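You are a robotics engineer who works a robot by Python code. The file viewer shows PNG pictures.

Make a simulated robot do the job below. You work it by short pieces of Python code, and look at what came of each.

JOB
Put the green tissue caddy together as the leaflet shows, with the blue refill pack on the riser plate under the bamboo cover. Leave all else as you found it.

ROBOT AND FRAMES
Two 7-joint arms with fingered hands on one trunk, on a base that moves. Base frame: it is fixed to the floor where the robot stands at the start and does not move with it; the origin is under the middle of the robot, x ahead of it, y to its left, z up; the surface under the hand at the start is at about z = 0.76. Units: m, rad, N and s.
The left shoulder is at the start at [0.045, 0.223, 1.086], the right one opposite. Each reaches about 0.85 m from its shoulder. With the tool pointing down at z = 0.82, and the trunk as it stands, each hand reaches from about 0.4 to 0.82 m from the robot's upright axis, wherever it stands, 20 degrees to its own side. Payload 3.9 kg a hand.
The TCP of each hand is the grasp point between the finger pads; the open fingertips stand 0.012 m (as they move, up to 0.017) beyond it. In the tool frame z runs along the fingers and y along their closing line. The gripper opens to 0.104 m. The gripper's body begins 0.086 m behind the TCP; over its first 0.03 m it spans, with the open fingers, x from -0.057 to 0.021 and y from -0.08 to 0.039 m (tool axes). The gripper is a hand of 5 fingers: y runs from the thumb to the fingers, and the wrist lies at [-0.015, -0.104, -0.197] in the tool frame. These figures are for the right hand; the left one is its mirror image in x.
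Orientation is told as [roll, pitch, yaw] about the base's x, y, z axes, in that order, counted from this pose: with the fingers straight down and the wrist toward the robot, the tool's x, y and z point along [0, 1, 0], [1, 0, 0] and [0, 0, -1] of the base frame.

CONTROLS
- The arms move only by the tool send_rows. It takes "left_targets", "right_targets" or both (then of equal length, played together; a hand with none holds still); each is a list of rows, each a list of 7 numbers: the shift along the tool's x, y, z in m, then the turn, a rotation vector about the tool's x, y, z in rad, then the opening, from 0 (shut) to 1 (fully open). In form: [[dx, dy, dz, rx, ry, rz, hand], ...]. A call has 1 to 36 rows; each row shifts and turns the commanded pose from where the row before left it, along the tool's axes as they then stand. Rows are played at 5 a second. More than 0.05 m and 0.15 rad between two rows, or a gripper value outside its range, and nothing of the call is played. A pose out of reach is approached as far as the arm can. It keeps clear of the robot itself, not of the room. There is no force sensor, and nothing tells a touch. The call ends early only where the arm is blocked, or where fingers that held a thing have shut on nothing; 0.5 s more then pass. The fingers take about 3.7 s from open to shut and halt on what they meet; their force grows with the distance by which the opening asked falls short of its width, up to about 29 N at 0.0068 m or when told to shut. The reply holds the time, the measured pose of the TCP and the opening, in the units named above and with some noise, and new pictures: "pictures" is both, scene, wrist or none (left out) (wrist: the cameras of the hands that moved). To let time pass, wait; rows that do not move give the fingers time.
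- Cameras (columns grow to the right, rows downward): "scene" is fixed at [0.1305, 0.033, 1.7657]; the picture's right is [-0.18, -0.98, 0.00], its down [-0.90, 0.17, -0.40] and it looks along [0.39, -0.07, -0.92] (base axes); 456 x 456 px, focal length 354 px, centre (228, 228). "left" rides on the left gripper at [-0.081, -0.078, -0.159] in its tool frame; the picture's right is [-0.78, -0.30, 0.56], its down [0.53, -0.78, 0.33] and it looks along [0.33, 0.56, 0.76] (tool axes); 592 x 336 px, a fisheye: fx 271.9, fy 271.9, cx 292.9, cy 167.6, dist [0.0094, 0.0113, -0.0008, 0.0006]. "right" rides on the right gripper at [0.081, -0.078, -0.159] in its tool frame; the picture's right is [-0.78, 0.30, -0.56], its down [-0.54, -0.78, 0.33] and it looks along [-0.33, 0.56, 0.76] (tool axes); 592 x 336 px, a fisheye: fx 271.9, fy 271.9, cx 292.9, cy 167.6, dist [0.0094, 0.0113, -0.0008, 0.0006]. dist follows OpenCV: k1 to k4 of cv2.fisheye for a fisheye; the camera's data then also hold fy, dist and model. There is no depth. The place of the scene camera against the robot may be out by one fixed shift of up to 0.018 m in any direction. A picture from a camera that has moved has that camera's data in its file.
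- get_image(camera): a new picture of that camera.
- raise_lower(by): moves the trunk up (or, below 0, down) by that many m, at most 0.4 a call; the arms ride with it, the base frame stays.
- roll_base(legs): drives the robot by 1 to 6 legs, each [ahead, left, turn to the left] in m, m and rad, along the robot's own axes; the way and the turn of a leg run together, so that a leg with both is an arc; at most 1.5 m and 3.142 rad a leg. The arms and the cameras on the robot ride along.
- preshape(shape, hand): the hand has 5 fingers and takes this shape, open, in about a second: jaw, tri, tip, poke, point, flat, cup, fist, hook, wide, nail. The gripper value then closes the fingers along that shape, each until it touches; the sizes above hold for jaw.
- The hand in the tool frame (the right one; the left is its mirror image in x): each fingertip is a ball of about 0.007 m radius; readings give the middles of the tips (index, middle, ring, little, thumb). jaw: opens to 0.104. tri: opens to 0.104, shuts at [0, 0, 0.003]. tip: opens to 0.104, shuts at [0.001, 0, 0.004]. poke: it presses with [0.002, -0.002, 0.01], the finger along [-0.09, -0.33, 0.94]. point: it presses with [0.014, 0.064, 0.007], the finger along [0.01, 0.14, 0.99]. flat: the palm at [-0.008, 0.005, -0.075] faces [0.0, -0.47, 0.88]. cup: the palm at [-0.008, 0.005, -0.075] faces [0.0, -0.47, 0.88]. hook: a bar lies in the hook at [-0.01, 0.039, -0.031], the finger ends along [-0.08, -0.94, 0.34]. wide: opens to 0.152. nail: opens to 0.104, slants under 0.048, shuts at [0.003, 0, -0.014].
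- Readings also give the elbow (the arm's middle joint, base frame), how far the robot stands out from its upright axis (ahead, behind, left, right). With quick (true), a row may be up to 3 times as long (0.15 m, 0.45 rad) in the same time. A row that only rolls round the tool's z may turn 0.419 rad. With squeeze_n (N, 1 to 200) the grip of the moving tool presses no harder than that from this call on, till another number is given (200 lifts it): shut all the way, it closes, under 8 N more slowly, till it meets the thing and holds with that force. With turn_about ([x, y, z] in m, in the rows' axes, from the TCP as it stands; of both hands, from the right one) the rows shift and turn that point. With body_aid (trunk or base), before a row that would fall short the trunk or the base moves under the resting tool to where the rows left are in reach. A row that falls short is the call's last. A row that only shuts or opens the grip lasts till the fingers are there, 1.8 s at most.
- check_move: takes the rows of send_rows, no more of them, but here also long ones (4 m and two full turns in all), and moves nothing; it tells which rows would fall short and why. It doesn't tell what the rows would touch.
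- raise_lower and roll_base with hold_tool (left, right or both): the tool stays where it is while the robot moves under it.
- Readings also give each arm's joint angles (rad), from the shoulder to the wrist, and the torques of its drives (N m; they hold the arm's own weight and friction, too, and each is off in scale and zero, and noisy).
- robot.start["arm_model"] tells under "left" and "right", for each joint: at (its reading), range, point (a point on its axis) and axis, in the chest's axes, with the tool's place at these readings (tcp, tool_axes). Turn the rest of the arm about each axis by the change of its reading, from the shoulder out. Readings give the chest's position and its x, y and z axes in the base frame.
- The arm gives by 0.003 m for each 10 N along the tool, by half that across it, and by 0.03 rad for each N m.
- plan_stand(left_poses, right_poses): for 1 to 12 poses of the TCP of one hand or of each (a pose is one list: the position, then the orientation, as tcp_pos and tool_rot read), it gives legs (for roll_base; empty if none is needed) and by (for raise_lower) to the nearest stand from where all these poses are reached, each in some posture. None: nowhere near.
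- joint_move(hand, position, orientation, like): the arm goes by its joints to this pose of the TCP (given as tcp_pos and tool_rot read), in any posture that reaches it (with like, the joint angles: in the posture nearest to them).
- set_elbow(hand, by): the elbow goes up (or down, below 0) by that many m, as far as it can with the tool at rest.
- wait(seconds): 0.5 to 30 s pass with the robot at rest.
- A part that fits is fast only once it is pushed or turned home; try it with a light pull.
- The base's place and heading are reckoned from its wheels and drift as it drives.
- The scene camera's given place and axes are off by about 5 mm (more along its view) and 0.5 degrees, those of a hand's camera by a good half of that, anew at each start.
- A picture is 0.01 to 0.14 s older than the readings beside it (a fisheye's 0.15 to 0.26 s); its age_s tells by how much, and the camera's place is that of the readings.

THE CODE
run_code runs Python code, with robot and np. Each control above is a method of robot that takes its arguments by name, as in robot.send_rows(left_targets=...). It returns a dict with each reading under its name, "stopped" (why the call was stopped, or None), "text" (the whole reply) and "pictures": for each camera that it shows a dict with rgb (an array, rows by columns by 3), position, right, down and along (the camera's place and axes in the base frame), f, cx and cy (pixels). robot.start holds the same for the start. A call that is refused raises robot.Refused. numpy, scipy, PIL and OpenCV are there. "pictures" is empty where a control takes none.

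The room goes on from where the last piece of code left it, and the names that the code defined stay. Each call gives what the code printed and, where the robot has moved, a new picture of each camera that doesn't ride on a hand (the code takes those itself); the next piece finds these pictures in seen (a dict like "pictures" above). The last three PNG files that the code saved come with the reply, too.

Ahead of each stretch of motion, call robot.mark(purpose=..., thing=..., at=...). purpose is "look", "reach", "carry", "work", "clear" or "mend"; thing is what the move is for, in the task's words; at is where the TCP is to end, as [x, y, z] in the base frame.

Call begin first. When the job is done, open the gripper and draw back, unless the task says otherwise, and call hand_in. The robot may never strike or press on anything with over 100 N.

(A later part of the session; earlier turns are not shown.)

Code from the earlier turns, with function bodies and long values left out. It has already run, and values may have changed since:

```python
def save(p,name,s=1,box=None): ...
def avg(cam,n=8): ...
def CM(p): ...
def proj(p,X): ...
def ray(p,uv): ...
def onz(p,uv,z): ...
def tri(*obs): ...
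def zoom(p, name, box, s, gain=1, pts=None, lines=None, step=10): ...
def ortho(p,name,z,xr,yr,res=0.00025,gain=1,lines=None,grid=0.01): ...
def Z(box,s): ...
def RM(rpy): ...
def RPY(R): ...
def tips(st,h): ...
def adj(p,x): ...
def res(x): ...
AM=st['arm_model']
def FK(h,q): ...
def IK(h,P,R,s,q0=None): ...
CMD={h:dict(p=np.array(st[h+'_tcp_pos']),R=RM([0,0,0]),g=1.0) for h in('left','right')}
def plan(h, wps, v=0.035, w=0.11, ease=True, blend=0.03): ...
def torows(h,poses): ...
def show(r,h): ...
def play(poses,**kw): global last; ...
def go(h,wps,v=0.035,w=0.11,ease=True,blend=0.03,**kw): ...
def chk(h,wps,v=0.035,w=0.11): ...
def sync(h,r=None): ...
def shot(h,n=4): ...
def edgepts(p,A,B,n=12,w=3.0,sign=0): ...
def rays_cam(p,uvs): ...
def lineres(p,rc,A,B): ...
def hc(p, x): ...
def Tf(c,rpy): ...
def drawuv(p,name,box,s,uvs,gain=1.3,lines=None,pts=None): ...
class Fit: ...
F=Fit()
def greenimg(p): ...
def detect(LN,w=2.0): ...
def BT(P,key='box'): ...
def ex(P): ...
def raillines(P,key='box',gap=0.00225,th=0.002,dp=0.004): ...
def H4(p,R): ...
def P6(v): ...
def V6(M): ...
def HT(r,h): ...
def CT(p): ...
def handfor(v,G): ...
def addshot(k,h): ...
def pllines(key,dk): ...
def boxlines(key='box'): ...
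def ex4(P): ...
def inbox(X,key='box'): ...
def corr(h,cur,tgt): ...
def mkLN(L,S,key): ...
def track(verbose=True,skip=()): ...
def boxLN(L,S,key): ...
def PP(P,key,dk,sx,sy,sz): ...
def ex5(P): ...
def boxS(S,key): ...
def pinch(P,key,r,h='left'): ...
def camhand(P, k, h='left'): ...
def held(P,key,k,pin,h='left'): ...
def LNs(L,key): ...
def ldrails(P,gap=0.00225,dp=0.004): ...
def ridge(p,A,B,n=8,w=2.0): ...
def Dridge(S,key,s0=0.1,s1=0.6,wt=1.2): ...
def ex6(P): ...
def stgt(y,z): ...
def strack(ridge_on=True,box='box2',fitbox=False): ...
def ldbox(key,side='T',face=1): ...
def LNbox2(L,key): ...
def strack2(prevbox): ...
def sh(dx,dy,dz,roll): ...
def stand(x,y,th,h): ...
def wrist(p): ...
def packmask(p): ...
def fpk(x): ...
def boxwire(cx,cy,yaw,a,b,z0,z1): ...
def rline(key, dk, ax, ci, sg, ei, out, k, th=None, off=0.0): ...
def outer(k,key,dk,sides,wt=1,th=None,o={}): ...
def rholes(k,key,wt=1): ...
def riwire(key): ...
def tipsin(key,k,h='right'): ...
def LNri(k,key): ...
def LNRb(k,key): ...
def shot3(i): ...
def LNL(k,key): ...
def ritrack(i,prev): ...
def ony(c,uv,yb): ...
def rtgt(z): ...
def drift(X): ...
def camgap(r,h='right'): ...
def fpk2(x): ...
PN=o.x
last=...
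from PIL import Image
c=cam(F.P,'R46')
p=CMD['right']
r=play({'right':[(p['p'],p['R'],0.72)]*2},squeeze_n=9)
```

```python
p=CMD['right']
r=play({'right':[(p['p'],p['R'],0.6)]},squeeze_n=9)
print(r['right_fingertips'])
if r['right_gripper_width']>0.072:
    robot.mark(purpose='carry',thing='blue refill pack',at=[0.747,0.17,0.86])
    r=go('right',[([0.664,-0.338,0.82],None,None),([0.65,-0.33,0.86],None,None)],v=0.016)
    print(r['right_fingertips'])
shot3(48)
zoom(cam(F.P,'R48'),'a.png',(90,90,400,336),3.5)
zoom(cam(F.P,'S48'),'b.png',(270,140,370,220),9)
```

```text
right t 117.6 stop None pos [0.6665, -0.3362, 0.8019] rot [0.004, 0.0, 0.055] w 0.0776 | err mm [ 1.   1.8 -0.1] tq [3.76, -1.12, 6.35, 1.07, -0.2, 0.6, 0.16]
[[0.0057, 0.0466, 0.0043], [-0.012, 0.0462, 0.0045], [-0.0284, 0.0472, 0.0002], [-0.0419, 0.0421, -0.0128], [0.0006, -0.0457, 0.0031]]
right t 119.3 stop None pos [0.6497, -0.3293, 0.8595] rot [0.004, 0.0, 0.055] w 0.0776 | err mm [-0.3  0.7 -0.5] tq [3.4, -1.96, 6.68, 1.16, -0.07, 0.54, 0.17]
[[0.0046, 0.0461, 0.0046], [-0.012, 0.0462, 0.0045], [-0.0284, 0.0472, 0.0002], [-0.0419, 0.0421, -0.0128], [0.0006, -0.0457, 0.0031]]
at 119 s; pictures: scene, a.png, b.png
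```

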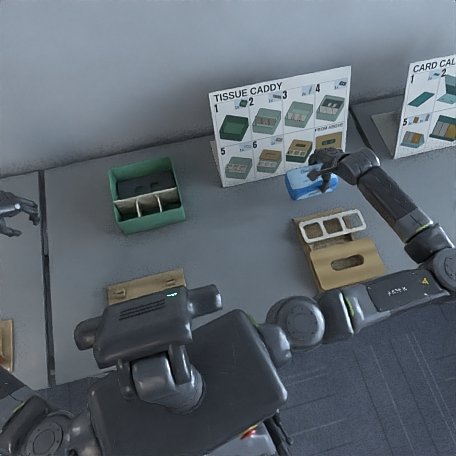

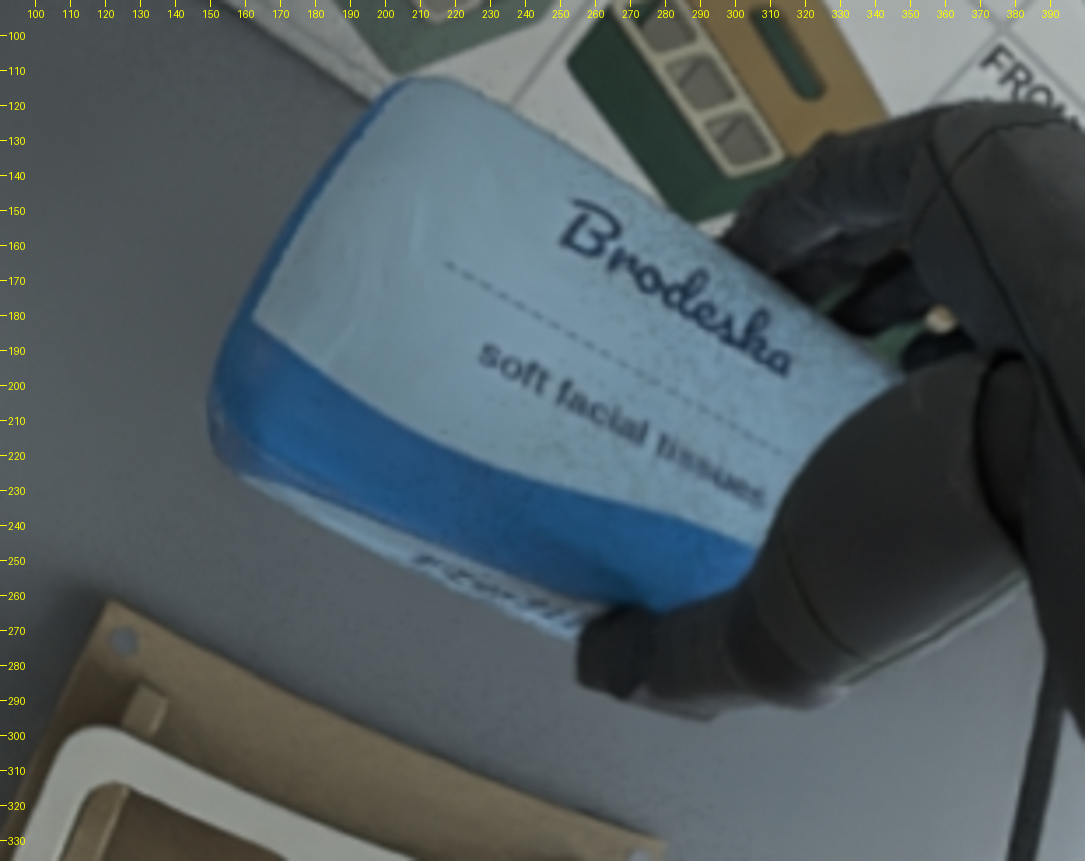

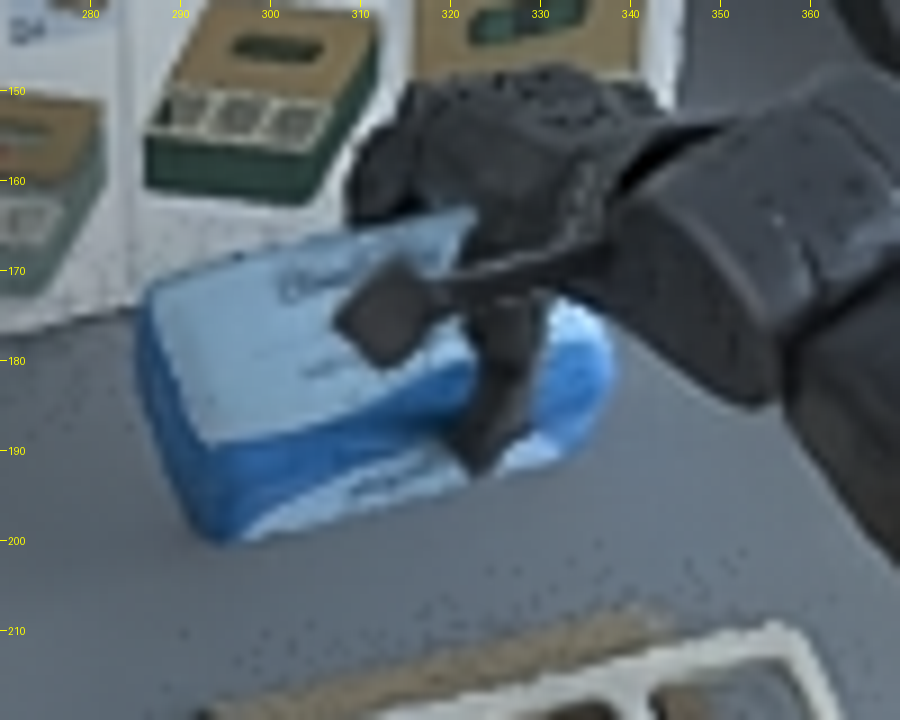

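```python
T=BT(F.P,'bN'); by=F.P['bN'][2]
print(T(0.0353,-0.018,0.94),T(0.0353,-0.018,0.858))
W1=[([0.64,-0.20,0.925],[-0.08,0,0.06],None),([0.65,0.0,0.955],[-0.3,0,0.07],None),(T(0.0353,-0.02,0.945),[-0.45,0,by],None)]
chk('right',W1+[(T(0.0353,-0.02,0.86),[-0.5,0,by],None)])
q=None
for p_,R_,g_ in plan('right',W1+[(T(0.0353,-0.02,0.86),[-0.5,0,by],None)])[::3]:
    q,e,el=IK('right',p_,R_,last,q); print(np.round(p_,3),np.round(q,2),round(e,4),np.round(el,2))
print(AM['right']['range'])
```

```text
[0.7485 0.1672 0.94  ] [0.7485 0.1672 0.858 ]
every row is in reach
right fingertips at the last pose, as now bent (base frame): [[0.795, 0.172, 0.854], [0.796, 0.158, 0.862], [0.798, 0.145, 0.874], [0.794, 0.138, 0.892], [0.704, 0.162, 0.857]]
[ 0.649 -0.316  0.867] [ 1.85  1.81 -1.75  1.89  1.28 -0.94  0.39] 0.0 [ 0.26 -0.43  1.07]
[ 0.642 -0.231  0.91 ] [ 1.9   1.68 -1.68  2.1   1.15 -1.19  0.7 ] 0.0 [ 0.3  -0.42  1.08]
[ 0.643 -0.134  0.935] [ 1.94  1.38 -1.66  2.2   1.07 -1.44  1.  ] 0.0 [ 0.38 -0.39  1.1 ]
[ 0.648 -0.035  0.95 ] [ 1.96  0.99 -1.67  2.13  1.07 -1.66  1.22] 0.0 [ 0.48 -0.3   1.13]
[0.684 0.056 0.952] [ 1.94  0.63 -1.69  1.84  1.06 -1.72  1.24] 0.0 [ 0.53 -0.2   1.15]
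[0.735 0.143 0.946] [ 1.9   0.3  -1.72  1.39  1.03 -1.68  1.12] 0.0 [ 0.54 -0.09  1.14]
[0.749 0.165 0.875] [ 1.78  0.17 -1.8   1.22  0.96 -1.6   1.13] 0.0 [ 0.54 -0.05  1.11]
[[-1.15192, 2.96706], [-0.40143, 2.56563], [-2.56563, 2.56563], [0.03491, 2.51327], [-2.86234, 2.86234], [-2.00713, 2.00713], [-3.00197, 3.00197]]
at 119 s; pictures: scene
```

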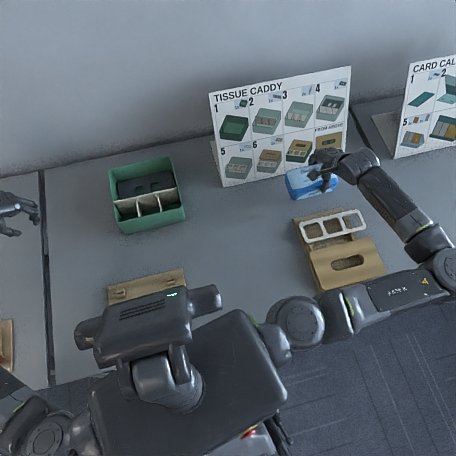

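```python
ps=plan('right',W1,v=0.032,blend=0.06)
r=play({'right':ps+[ps[-1]]})
print(r['right_fingertips'])
shot3(49)
zoom(cam(F.P,'R49'),'a.png',(60,40,420,336),3)
zoom(cam(F.P,'L49'),'b.png',(190,0,420,140),5)
zoom(cam(F.P,'S49'),'c.png',(90,120,220,250),7)
```

```text
right t 124.5 stop None pos [0.7488, 0.1658, 0.9464] rot [-0.446, -0.003, 0.075] w 0.0776 | err mm [0.1 0.5 1.4] tq [18.48, 0.47, 4.98, 0.23, -1.4, -0.17, 0.2]
[[0.0046, 0.0461, 0.0046], [-0.012, 0.0462, 0.0045], [-0.0284, 0.0472, 0.0002], [-0.0419, 0.0421, -0.0128], [0.0006, -0.0457, 0.0031]]
at 124 s; pictures: scene, a.png, b.png, c.png
```

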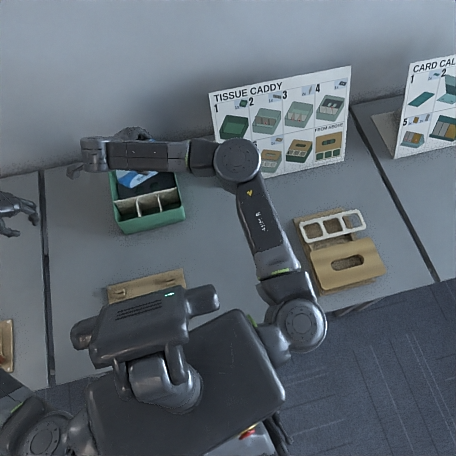

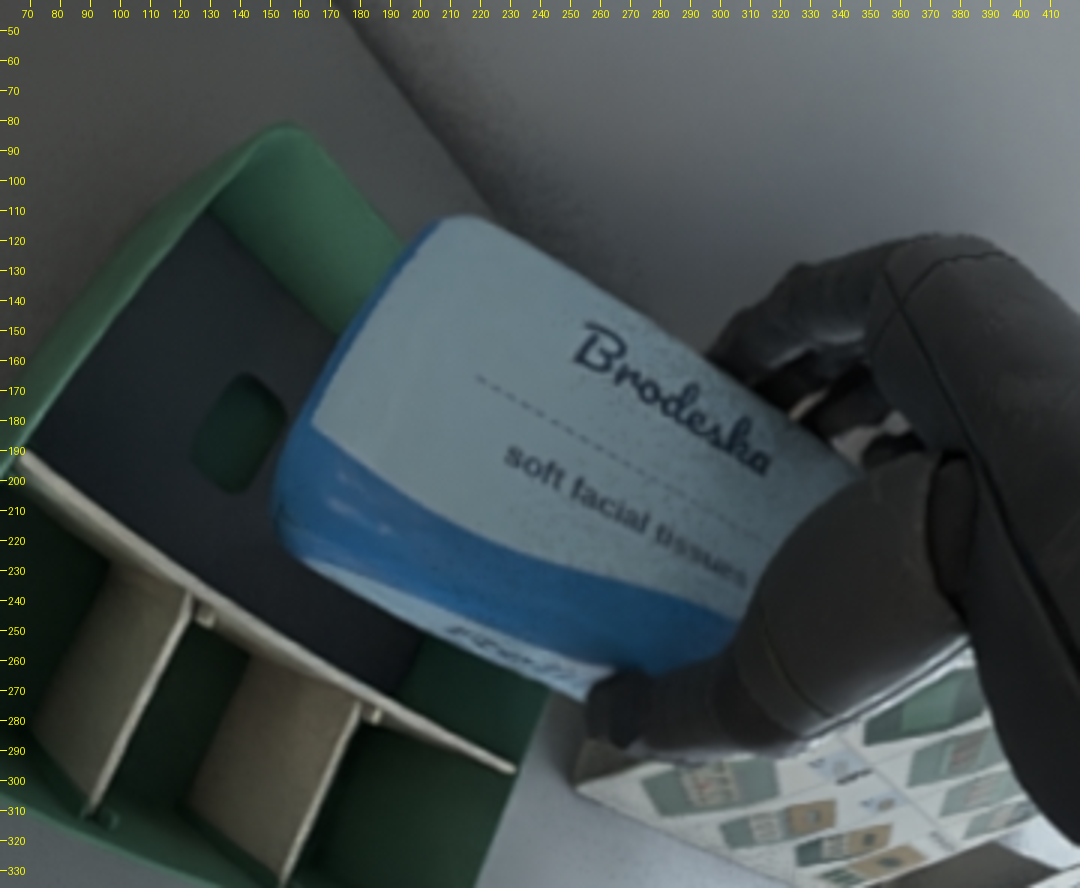

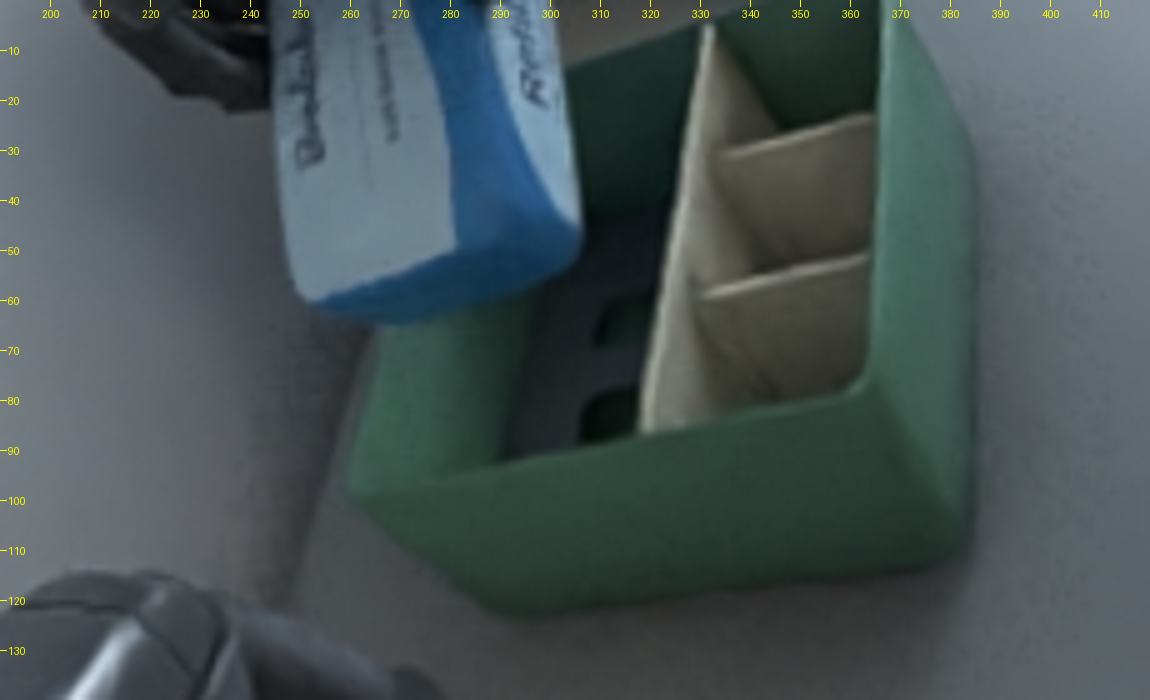

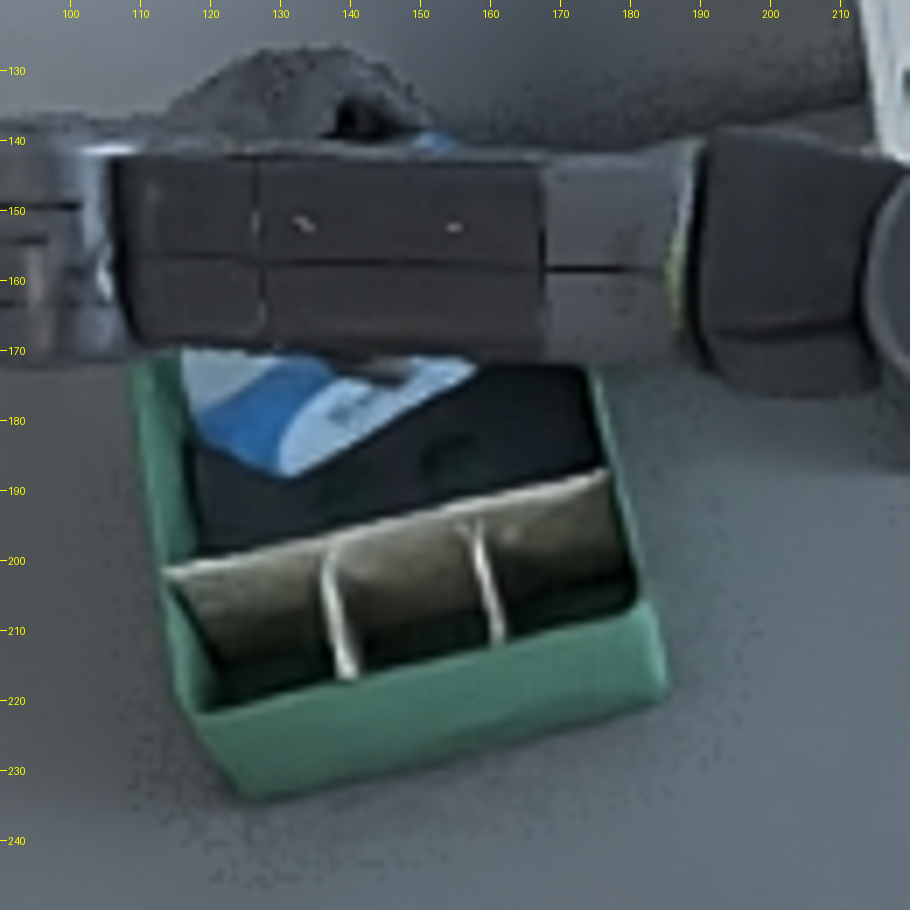

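```python
H47=HT(IM['R47']['st'],'right') if 'st' in IM['R47'] else None
print(IM['R47'].keys())
H47=H4(np.array([0.6665,-0.3363,0.802]),RM([0.004,0,0.055]))
pk0=np.array([0.6662,-0.318,0.7625+0.0263,0,0,0.058])
G=np.linalg.inv(H47)@P6(pk0)
pk=V6(HT(last,'right')@G); print('pred',pk)
def pkwire(v,d=(0.042,0.073,0.0263)):
    M=P6(v); c=[(1,1),(1,-1),(-1,-1),(-1,1),(1,1)]; f=lambda a,b,z:(M@[a*d[0],b*d[1],z*d[2],1])[:3]
    return [[f(*q,z) for q in c] for z in (-1,1)]+[[f(*q,-1),f(*q,1)] for q in c[:4]]
bw=boxwire(*F.P['bN'],0.0946,0.0978,0.7625,0.8524)
zoom(cam(F.P,'R49'),'a.png',(60,40,420,336),3,lines=pkwire(pk)+bw,gain=1.3)
zoom(cam(F.P,'L49'),'b.png',(190,0,420,140),5,lines=pkwire(pk)+bw,gain=1.3,pts=tips(last,'right'))
zoom(cam(F.P,'S49'),'c.png',(90,120,220,250),7,lines=pkwire(pk)+bw)
def pkcorn(v,d=(0.042,0.073,0.0263),r=0.014):
    M=P6(v); return np.array([(M@[a*(d[0]-r),b*(d[1]-r),z*(d[2]-r),1])[:3] for a in(-1,1) for b in (-1,1) for z in (-1,1)])
print(np.round([inbox(x,'bN') for x in pkcorn(pk)],4))
```

```text
dict_keys(['position', 'right', 'down', 'along', 'f', 'cx', 'cy', 'fy', 'dist', 'model', 'age_s', 'rgb', 'st'])
pred [ 0.7488  0.1766  0.9266 -0.45   -0.0017  0.0777]
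[[ 0.0083 -0.0673  0.9411]
 [ 0.0083 -0.0566  0.9633]
 [ 0.0082  0.039   0.8898]
 [ 0.0081  0.0497  0.9119]
 [ 0.0643 -0.0672  0.9412]
 [ 0.0643 -0.0565  0.9633]
 [ 0.0642  0.0391  0.8899]
 [ 0.0641  0.0498  0.912 ]]
at 124 s; pictures: a.png, b.png, c.png
```

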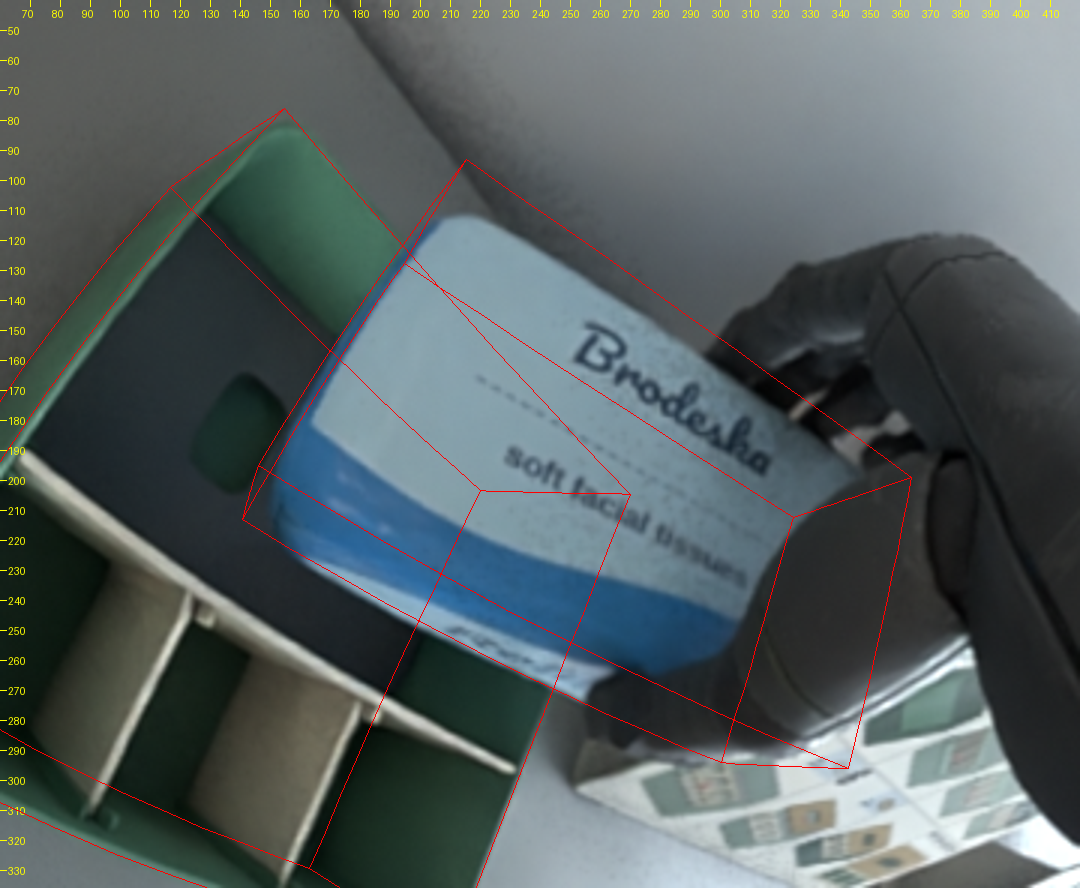

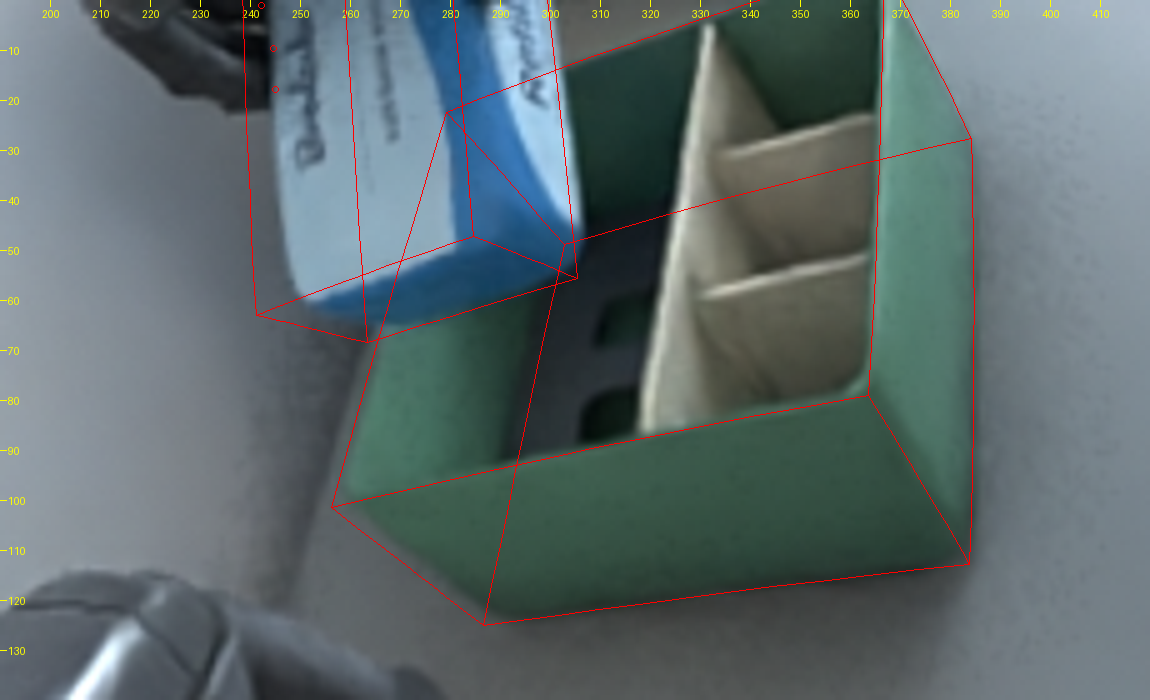

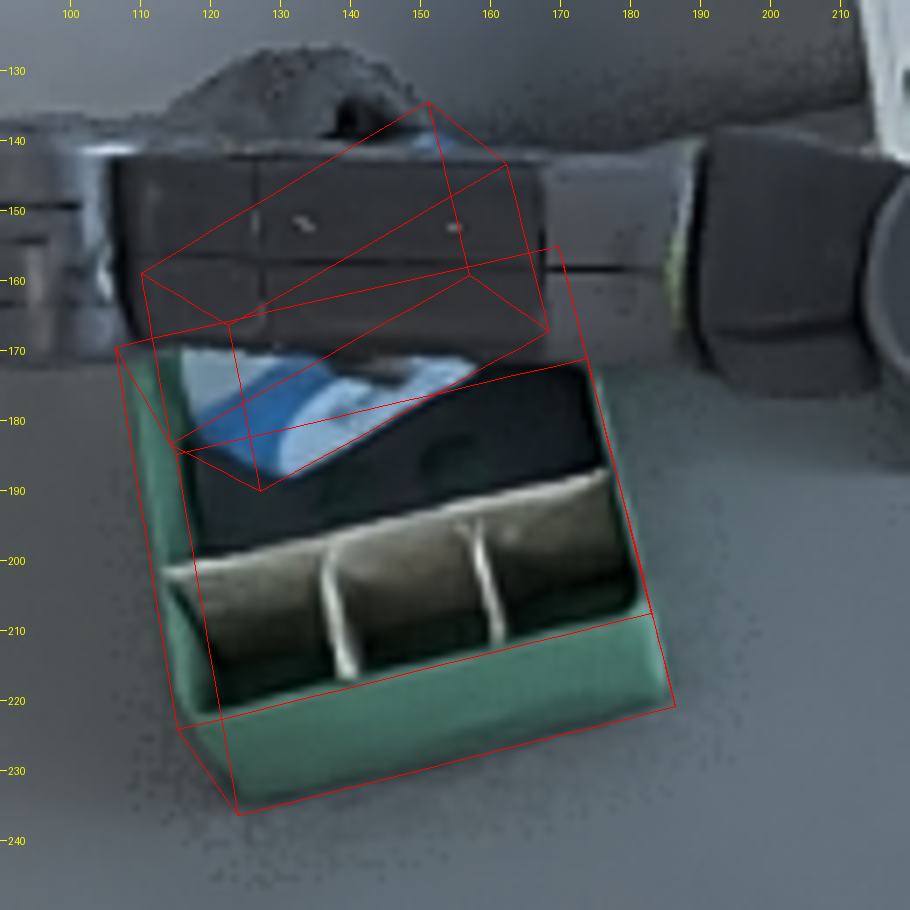

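```python
ps=plan('right',[(T(0.0345,-0.007,0.91),[-0.52,0,by],None),(T(0.0338,-0.003,0.866),[-0.55,0,by],None)],v=0.014)
r=play({'right':ps+[ps[-1]]})
shot3(50)
pk=V6(HT(last,'right')@G)
print(np.round([inbox(x,'bN') for x in pkcorn(pk)],4)); print(np.round([inbox(x,'bN') for x in tips(last,'right')],4))
zoom(cam(F.P,'R50'),'a.png',(60,40,420,336),3,gain=1.4)
zoom(cam(F.P,'L50'),'b.png',(220,0,400,130),6,gain=1.5,pts=tips(last,'right'))
```

```text
right t 126.7 stop None pos [0.7468, 0.1825, 0.8653] rot [-0.556, -0.002, 0.074] w 0.0776 | err mm [ 0.9  0.4 -0.7] tq [18.77, 0.34, 4.82, 0.39, -1.52, -0.39, 0.21]
[[ 0.0075 -0.0507  0.8653]
 [ 0.0075 -0.0377  0.8862]
 [ 0.0075  0.0493  0.8026]
 [ 0.0074  0.0623  0.8235]
 [ 0.0635 -0.0507  0.8653]
 [ 0.0635 -0.0376  0.8862]
 [ 0.0635  0.0493  0.8027]
 [ 0.0634  0.0624  0.8235]]
[[ 0.0808 -0.0013  0.8591]
 [ 0.0809 -0.0153  0.8679]
 [ 0.0818 -0.027   0.8802]
 [ 0.0767 -0.0316  0.8984]
 [-0.011  -0.0037  0.8623]]
at 127 s; pictures: scene, a.png, b.png
```

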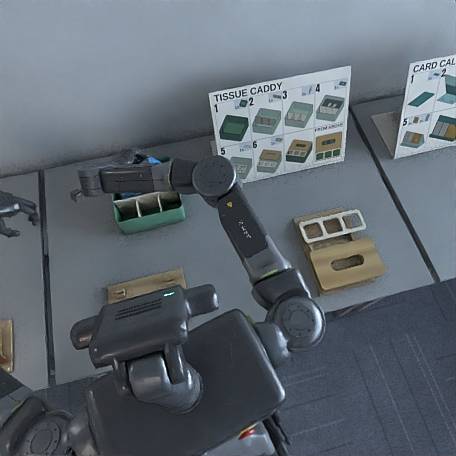

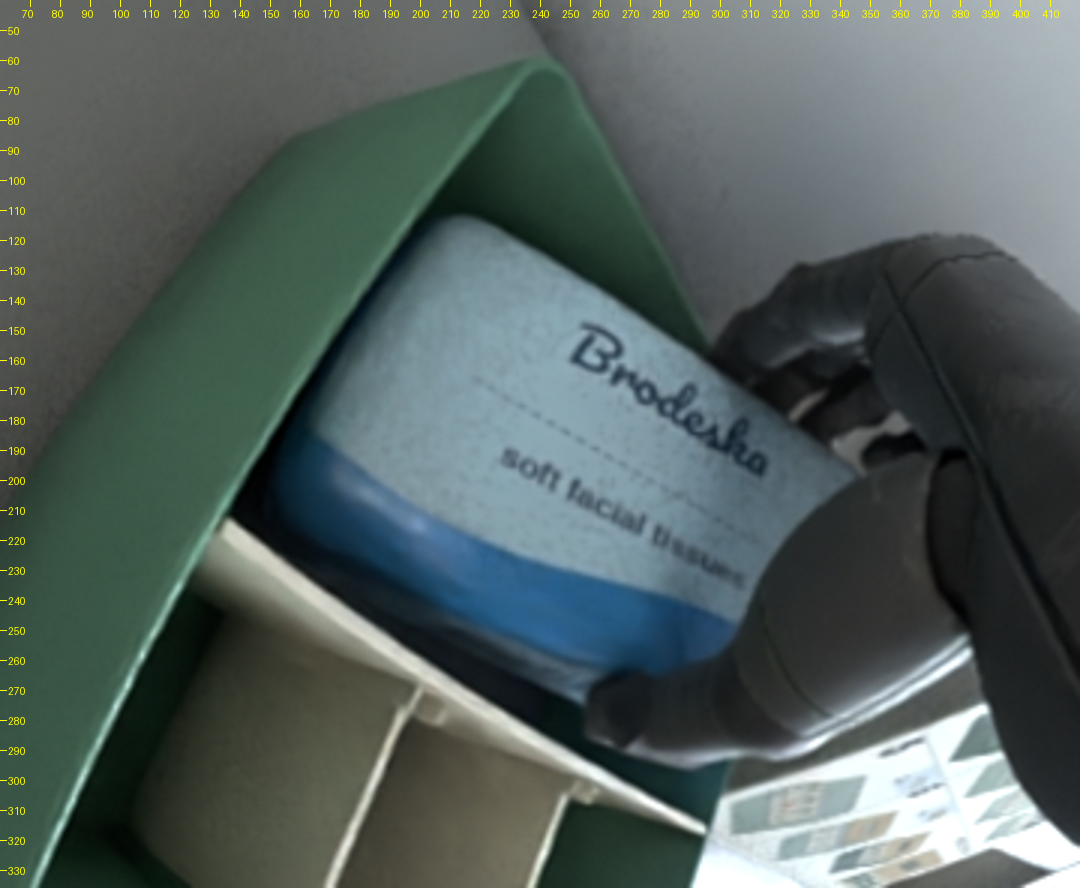

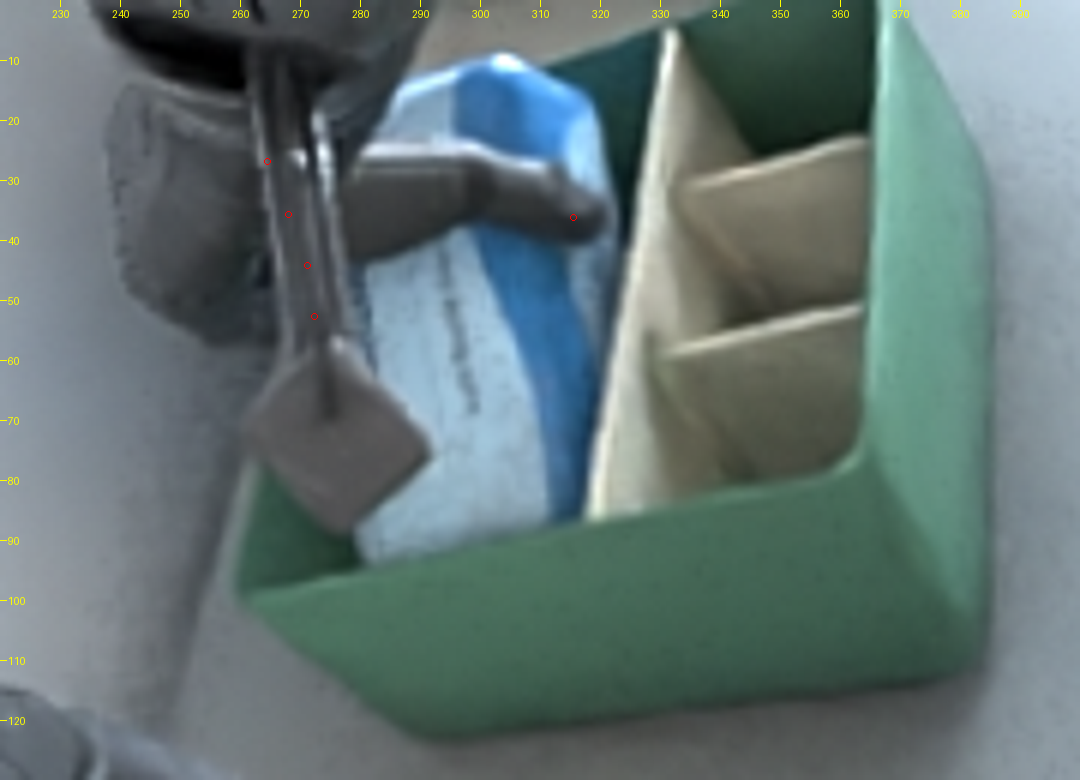

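```python
ps=plan('right',[(T(0.0325,-0.002,0.8605),[-0.54,0,by],None)],v=0.003,ease=False)
r=play({'right':ps})
robot.mark(purpose='clear',thing='blue refill pack',at=list(map(float,T(0.02,0.0,0.92))))
p=CMD['right']
r=play({'right':[(p['p'],p['R'],0.83)]*3})
print(np.round([inbox(x,'bN') for x in tips(last,'right')],4))
shot3(51)
zoom(cam(F.P,'R51'),'a.png',(60,40,420,336),3,gain=1.4)
zoom(cam(F.P,'L51'),'b.png',(220,0,400,130),6,gain=1.5,lines=bw)
```

```text
right t 127.4 stop None pos [0.7456, 0.1838, 0.8589] rot [-0.543, -0.005, 0.071] w 0.0776 | err mm [ 1.1  0.8 -1.6] tq [18.61, 0.53, 5.13, 0.5, -1.43, -0.28, 0.26]
right t 128.7 stop None pos [0.7455, 0.1843, 0.86] rot [-0.542, -0.007, 0.074] w 0.0857 | err mm [ 1.   1.3 -0.5] tq [17.57, -0.35, 4.59, 0.37, -0.59, -0.37, 0.12]
[[ 0.084   0.0017  0.8539]
 [ 0.0847 -0.0126  0.8623]
 [ 0.0848 -0.0249  0.8745]
 [ 0.0826 -0.0291  0.8954]
 [-0.0168 -0.0024  0.8574]]
at 129 s; pictures: scene, a.png, b.png
```

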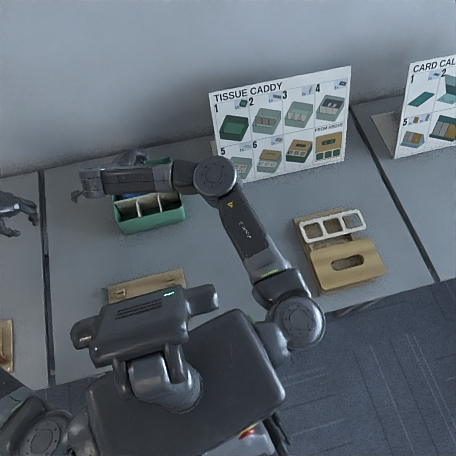

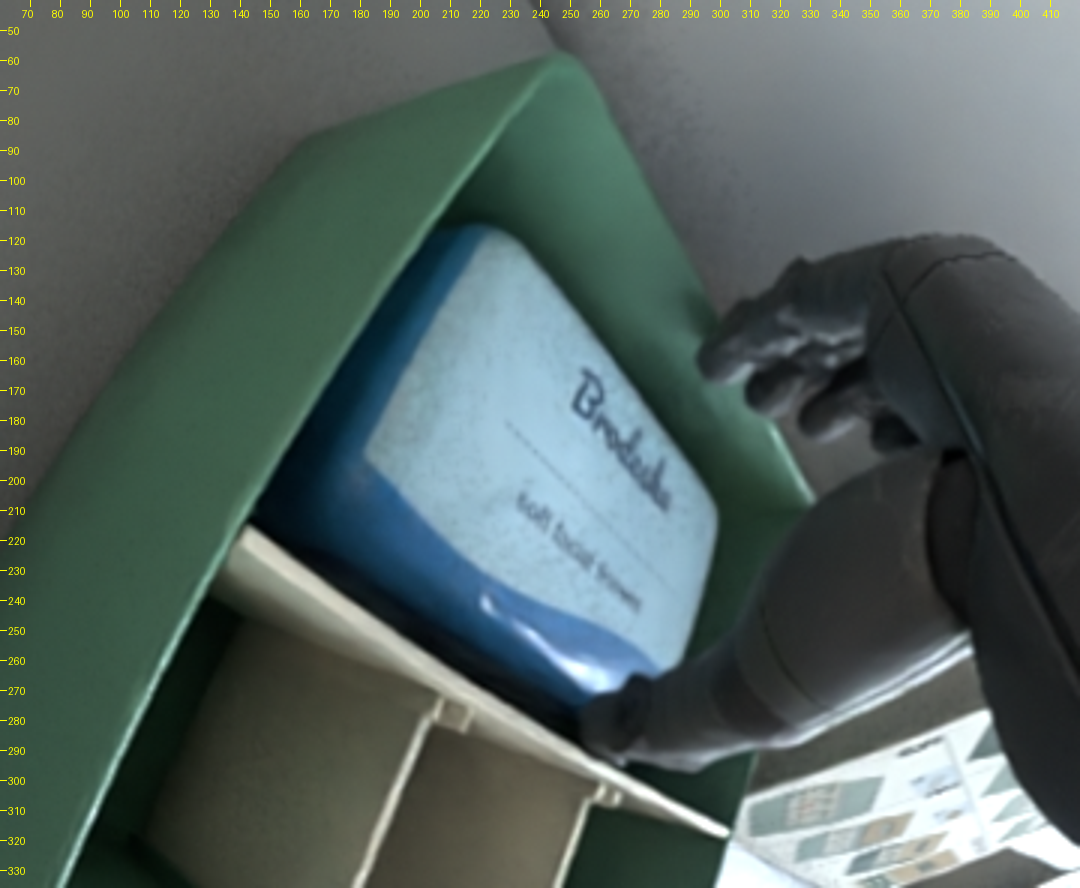

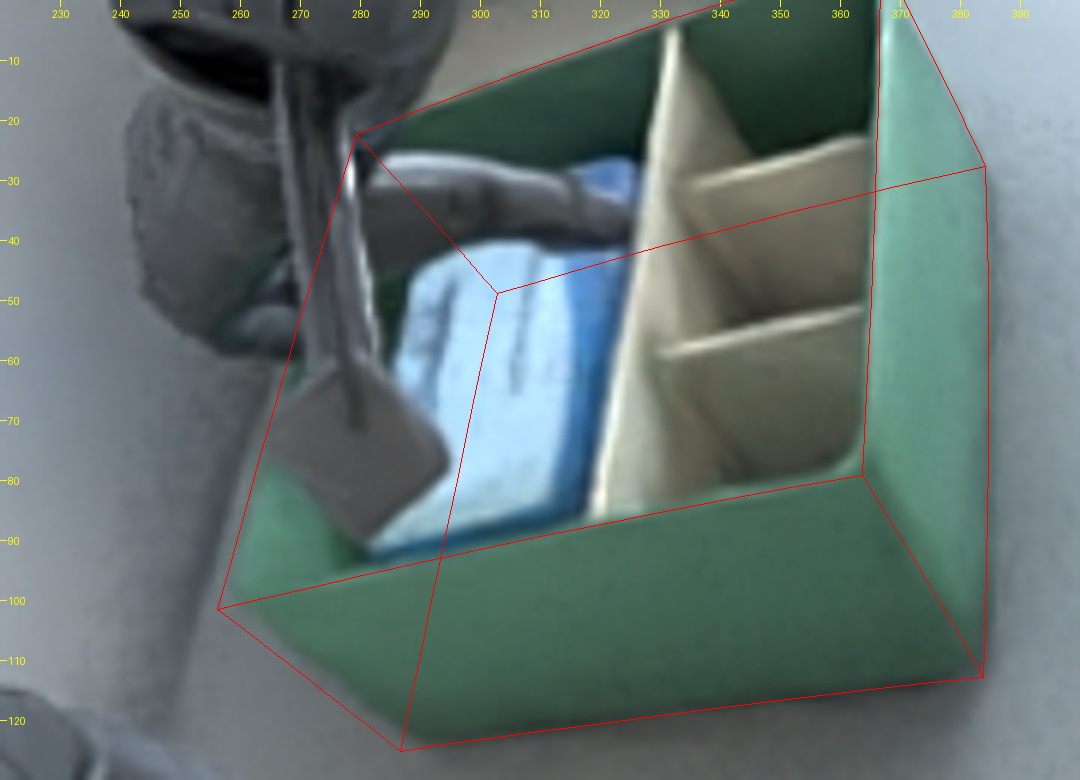

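```python
W=[(T(0.0325,0.006,0.895),[-0.5,0,by],0.83),([0.62,-0.05,0.925],[-0.2,0,0.07],0.9),([0.5138,-0.352,0.875],[0,0,0.06],1.0),([0.5138,-0.352,0.85],[0,0,0.06],1.0)]
t=chk('right',W+[([0.5138,-0.352,0.795],None,None)])
if t.startswith('every'):
    ps=plan('right',W,v=0.038,blend=0.025)
    robot.mark(purpose='reach',thing='white three-window frame',at=[0.5138,-0.352,0.795])
    r=play({'right':ps})
    r=robot.preshape(shape='tri',hand='right'); last=r; CMD['right']['g']=1.0
    print(r['right_elbow'],r['right_joint angles'],r['right_fingertips'],camgap(r))
    shot3(52)
    zoom(cam(F.P,'R52'),'a.png',(0,0,592,336),2,step=50)
    zoom(cam(F.P,'L52'),'b.png',(220,0,400,130),6,gain=1.3,lines=bw)
    zoom(cam(F.P,'S52'),'c.png',(90,130,210,250),8,lines=bw)
```

```text
every row is in reach
right fingertips at the last pose, as now bent (base frame): [[0.564, -0.342, 0.79], [0.566, -0.359, 0.79], [0.567, -0.376, 0.794], [0.566, -0.39, 0.809], [0.465, -0.354, 0.791]]
right t 133.2 stop None pos [0.5133, -0.3521, 0.8501] rot [0.001, -0.003, 0.057] w 0.1014 | err mm [-0.5 -0.1  0.1] tq [-3.7, -1.81, 6.07, 1.9, -0.19, 0.56, 0.17]
[0.1075, -0.4051, 1.0382] [1.904, 2.278, -1.778, 2.159, 1.34, -0.963, 0.147] [[0.0079, 0.0575, 0.0026], [-0.0089, 0.0592, 0.004], [-0.0243, -0.0068, -0.0515], [-0.0366, -0.0089, -0.0569], [-0.0004, -0.0602, 0.0017]] 0.10220782905526075
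at 136 s; pictures: scene, a.png, b.png, c.png
```

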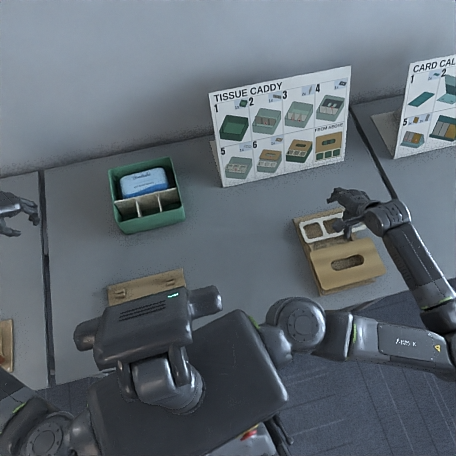

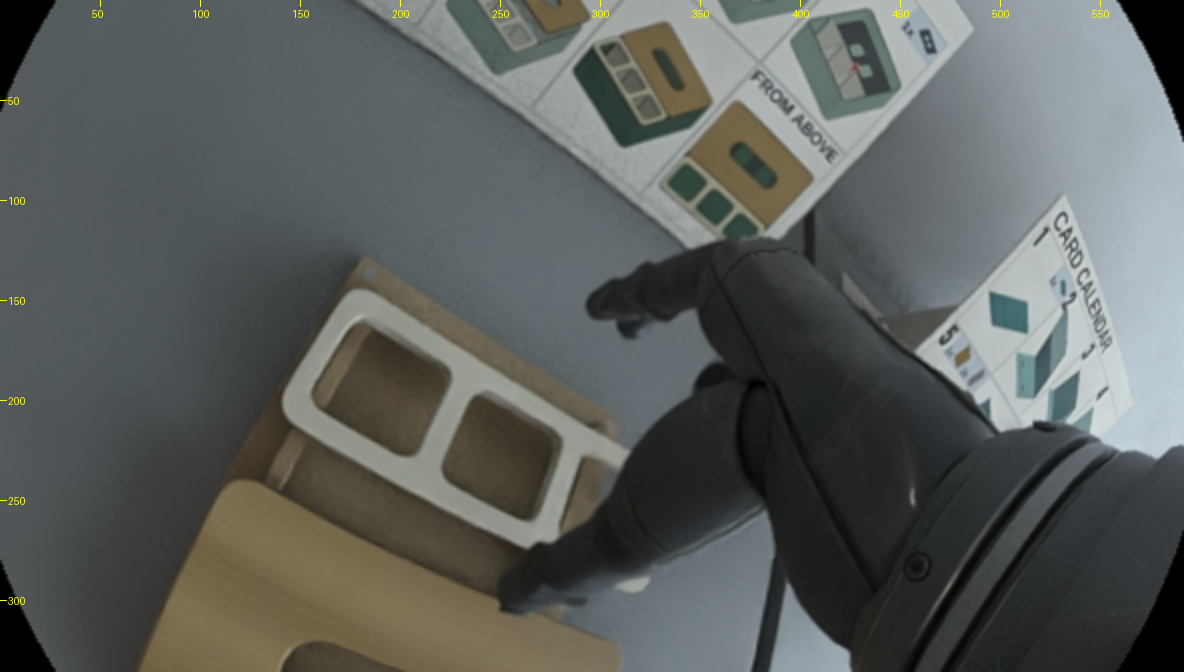

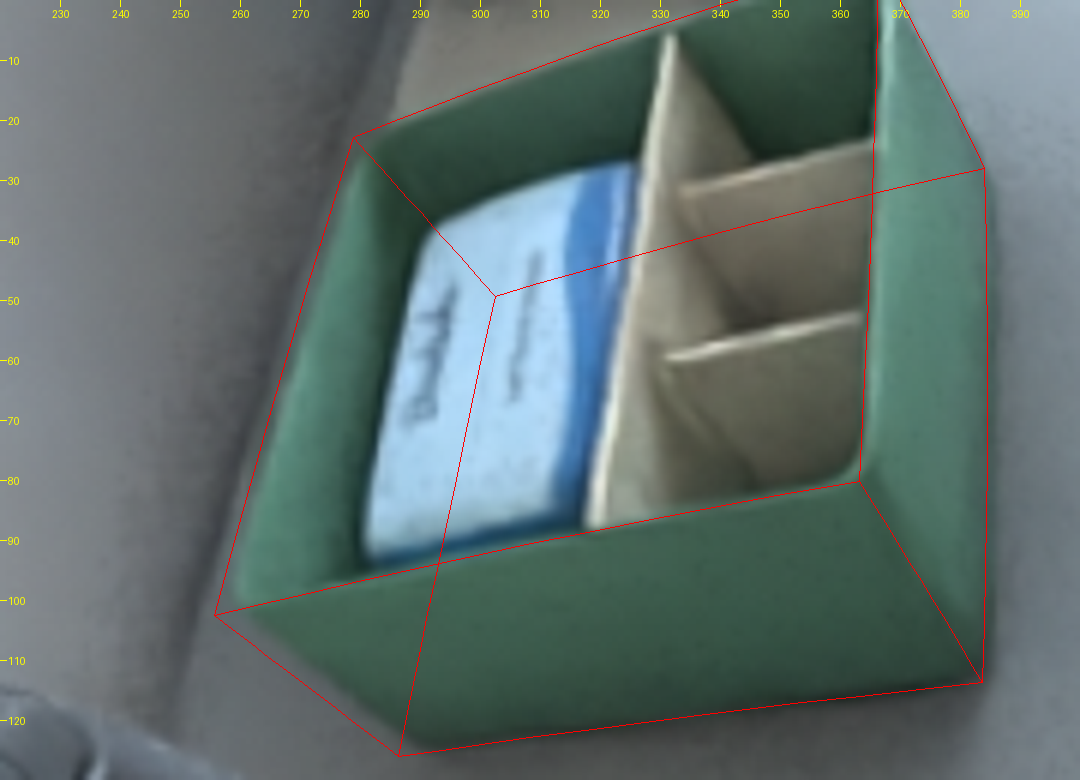

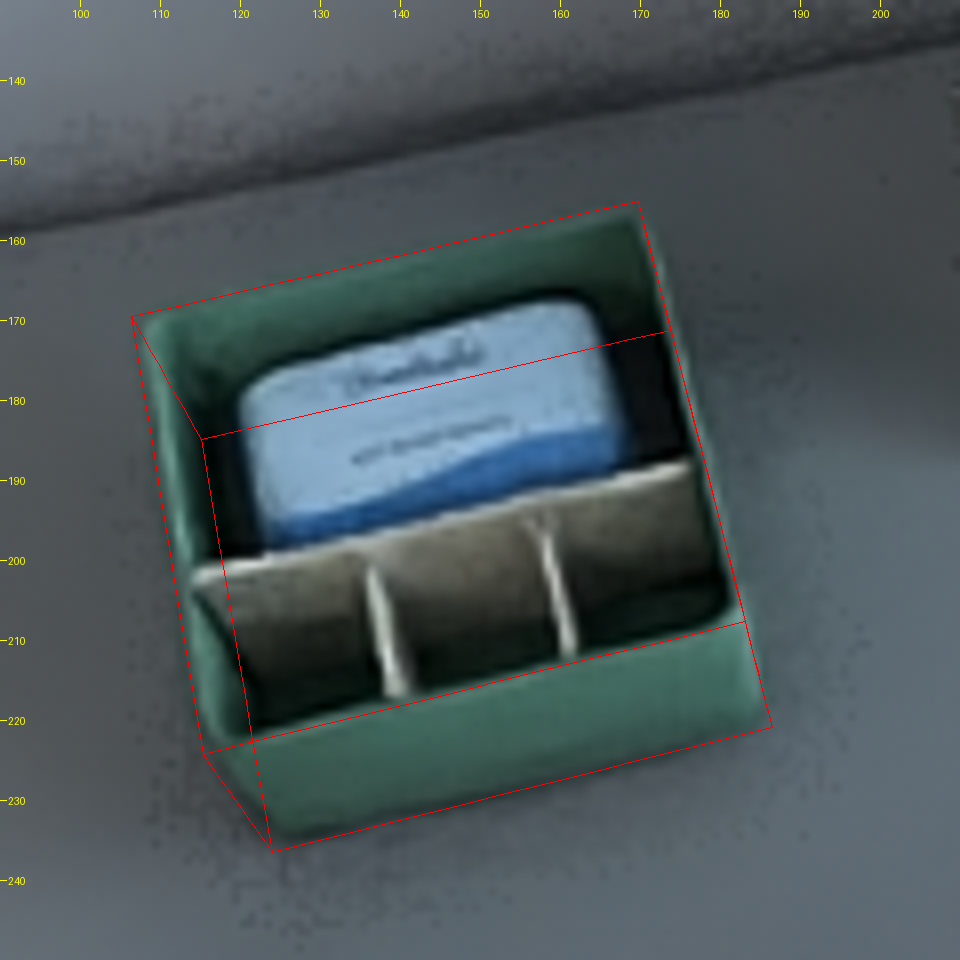

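```python
print(F.P['frN'],F.P['fd'],F.P['co0'],F.P['cd'], F.sig['frN'],F.sig['fd'],F.sig['cd'])
def rect(v,d,dz=0):
    M=P6(np.array(v,float)); return [[(M@[a*d[0],b*d[1],dz,1])[:3] for a,b in [(1,1),(1,-1),(-1,-1),(-1,1),(1,1)]]]
co=F.P['co0']+np.array([.0035,0,0,0,0,0])
zoom(cam(F.P,'R52'),'a.png',(100,120,340,336),5,lines=rect(F.P['frN'],F.P['fd'])+rect(co,F.P['cd']),gain=1.2)
zoom(cam(F.P,'R52'),'b.png',(130,130,330,300),6,gain=1.4)
zoom(cam(F.P,'S49'),'c.png',(285,200,395,300),10,lines=rect(F.P['frN'],F.P['fd'])+rect(co,F.P['cd']))
```

```text
[ 0.5138 -0.3537  0.7926  0.      0.      0.0602] [0.0341 0.0972 0.0028] [ 0.39   -0.357   0.7943  0.     -0.      0.0663] [0.0585 0.0967 0.0034] [0.004  0.004  0.0007 0.0005 0.0005 0.004 ] [0.005 0.005 0.001] [0.005 0.005 0.002]
at 136 s; pictures: a.png, b.png, c.png
```

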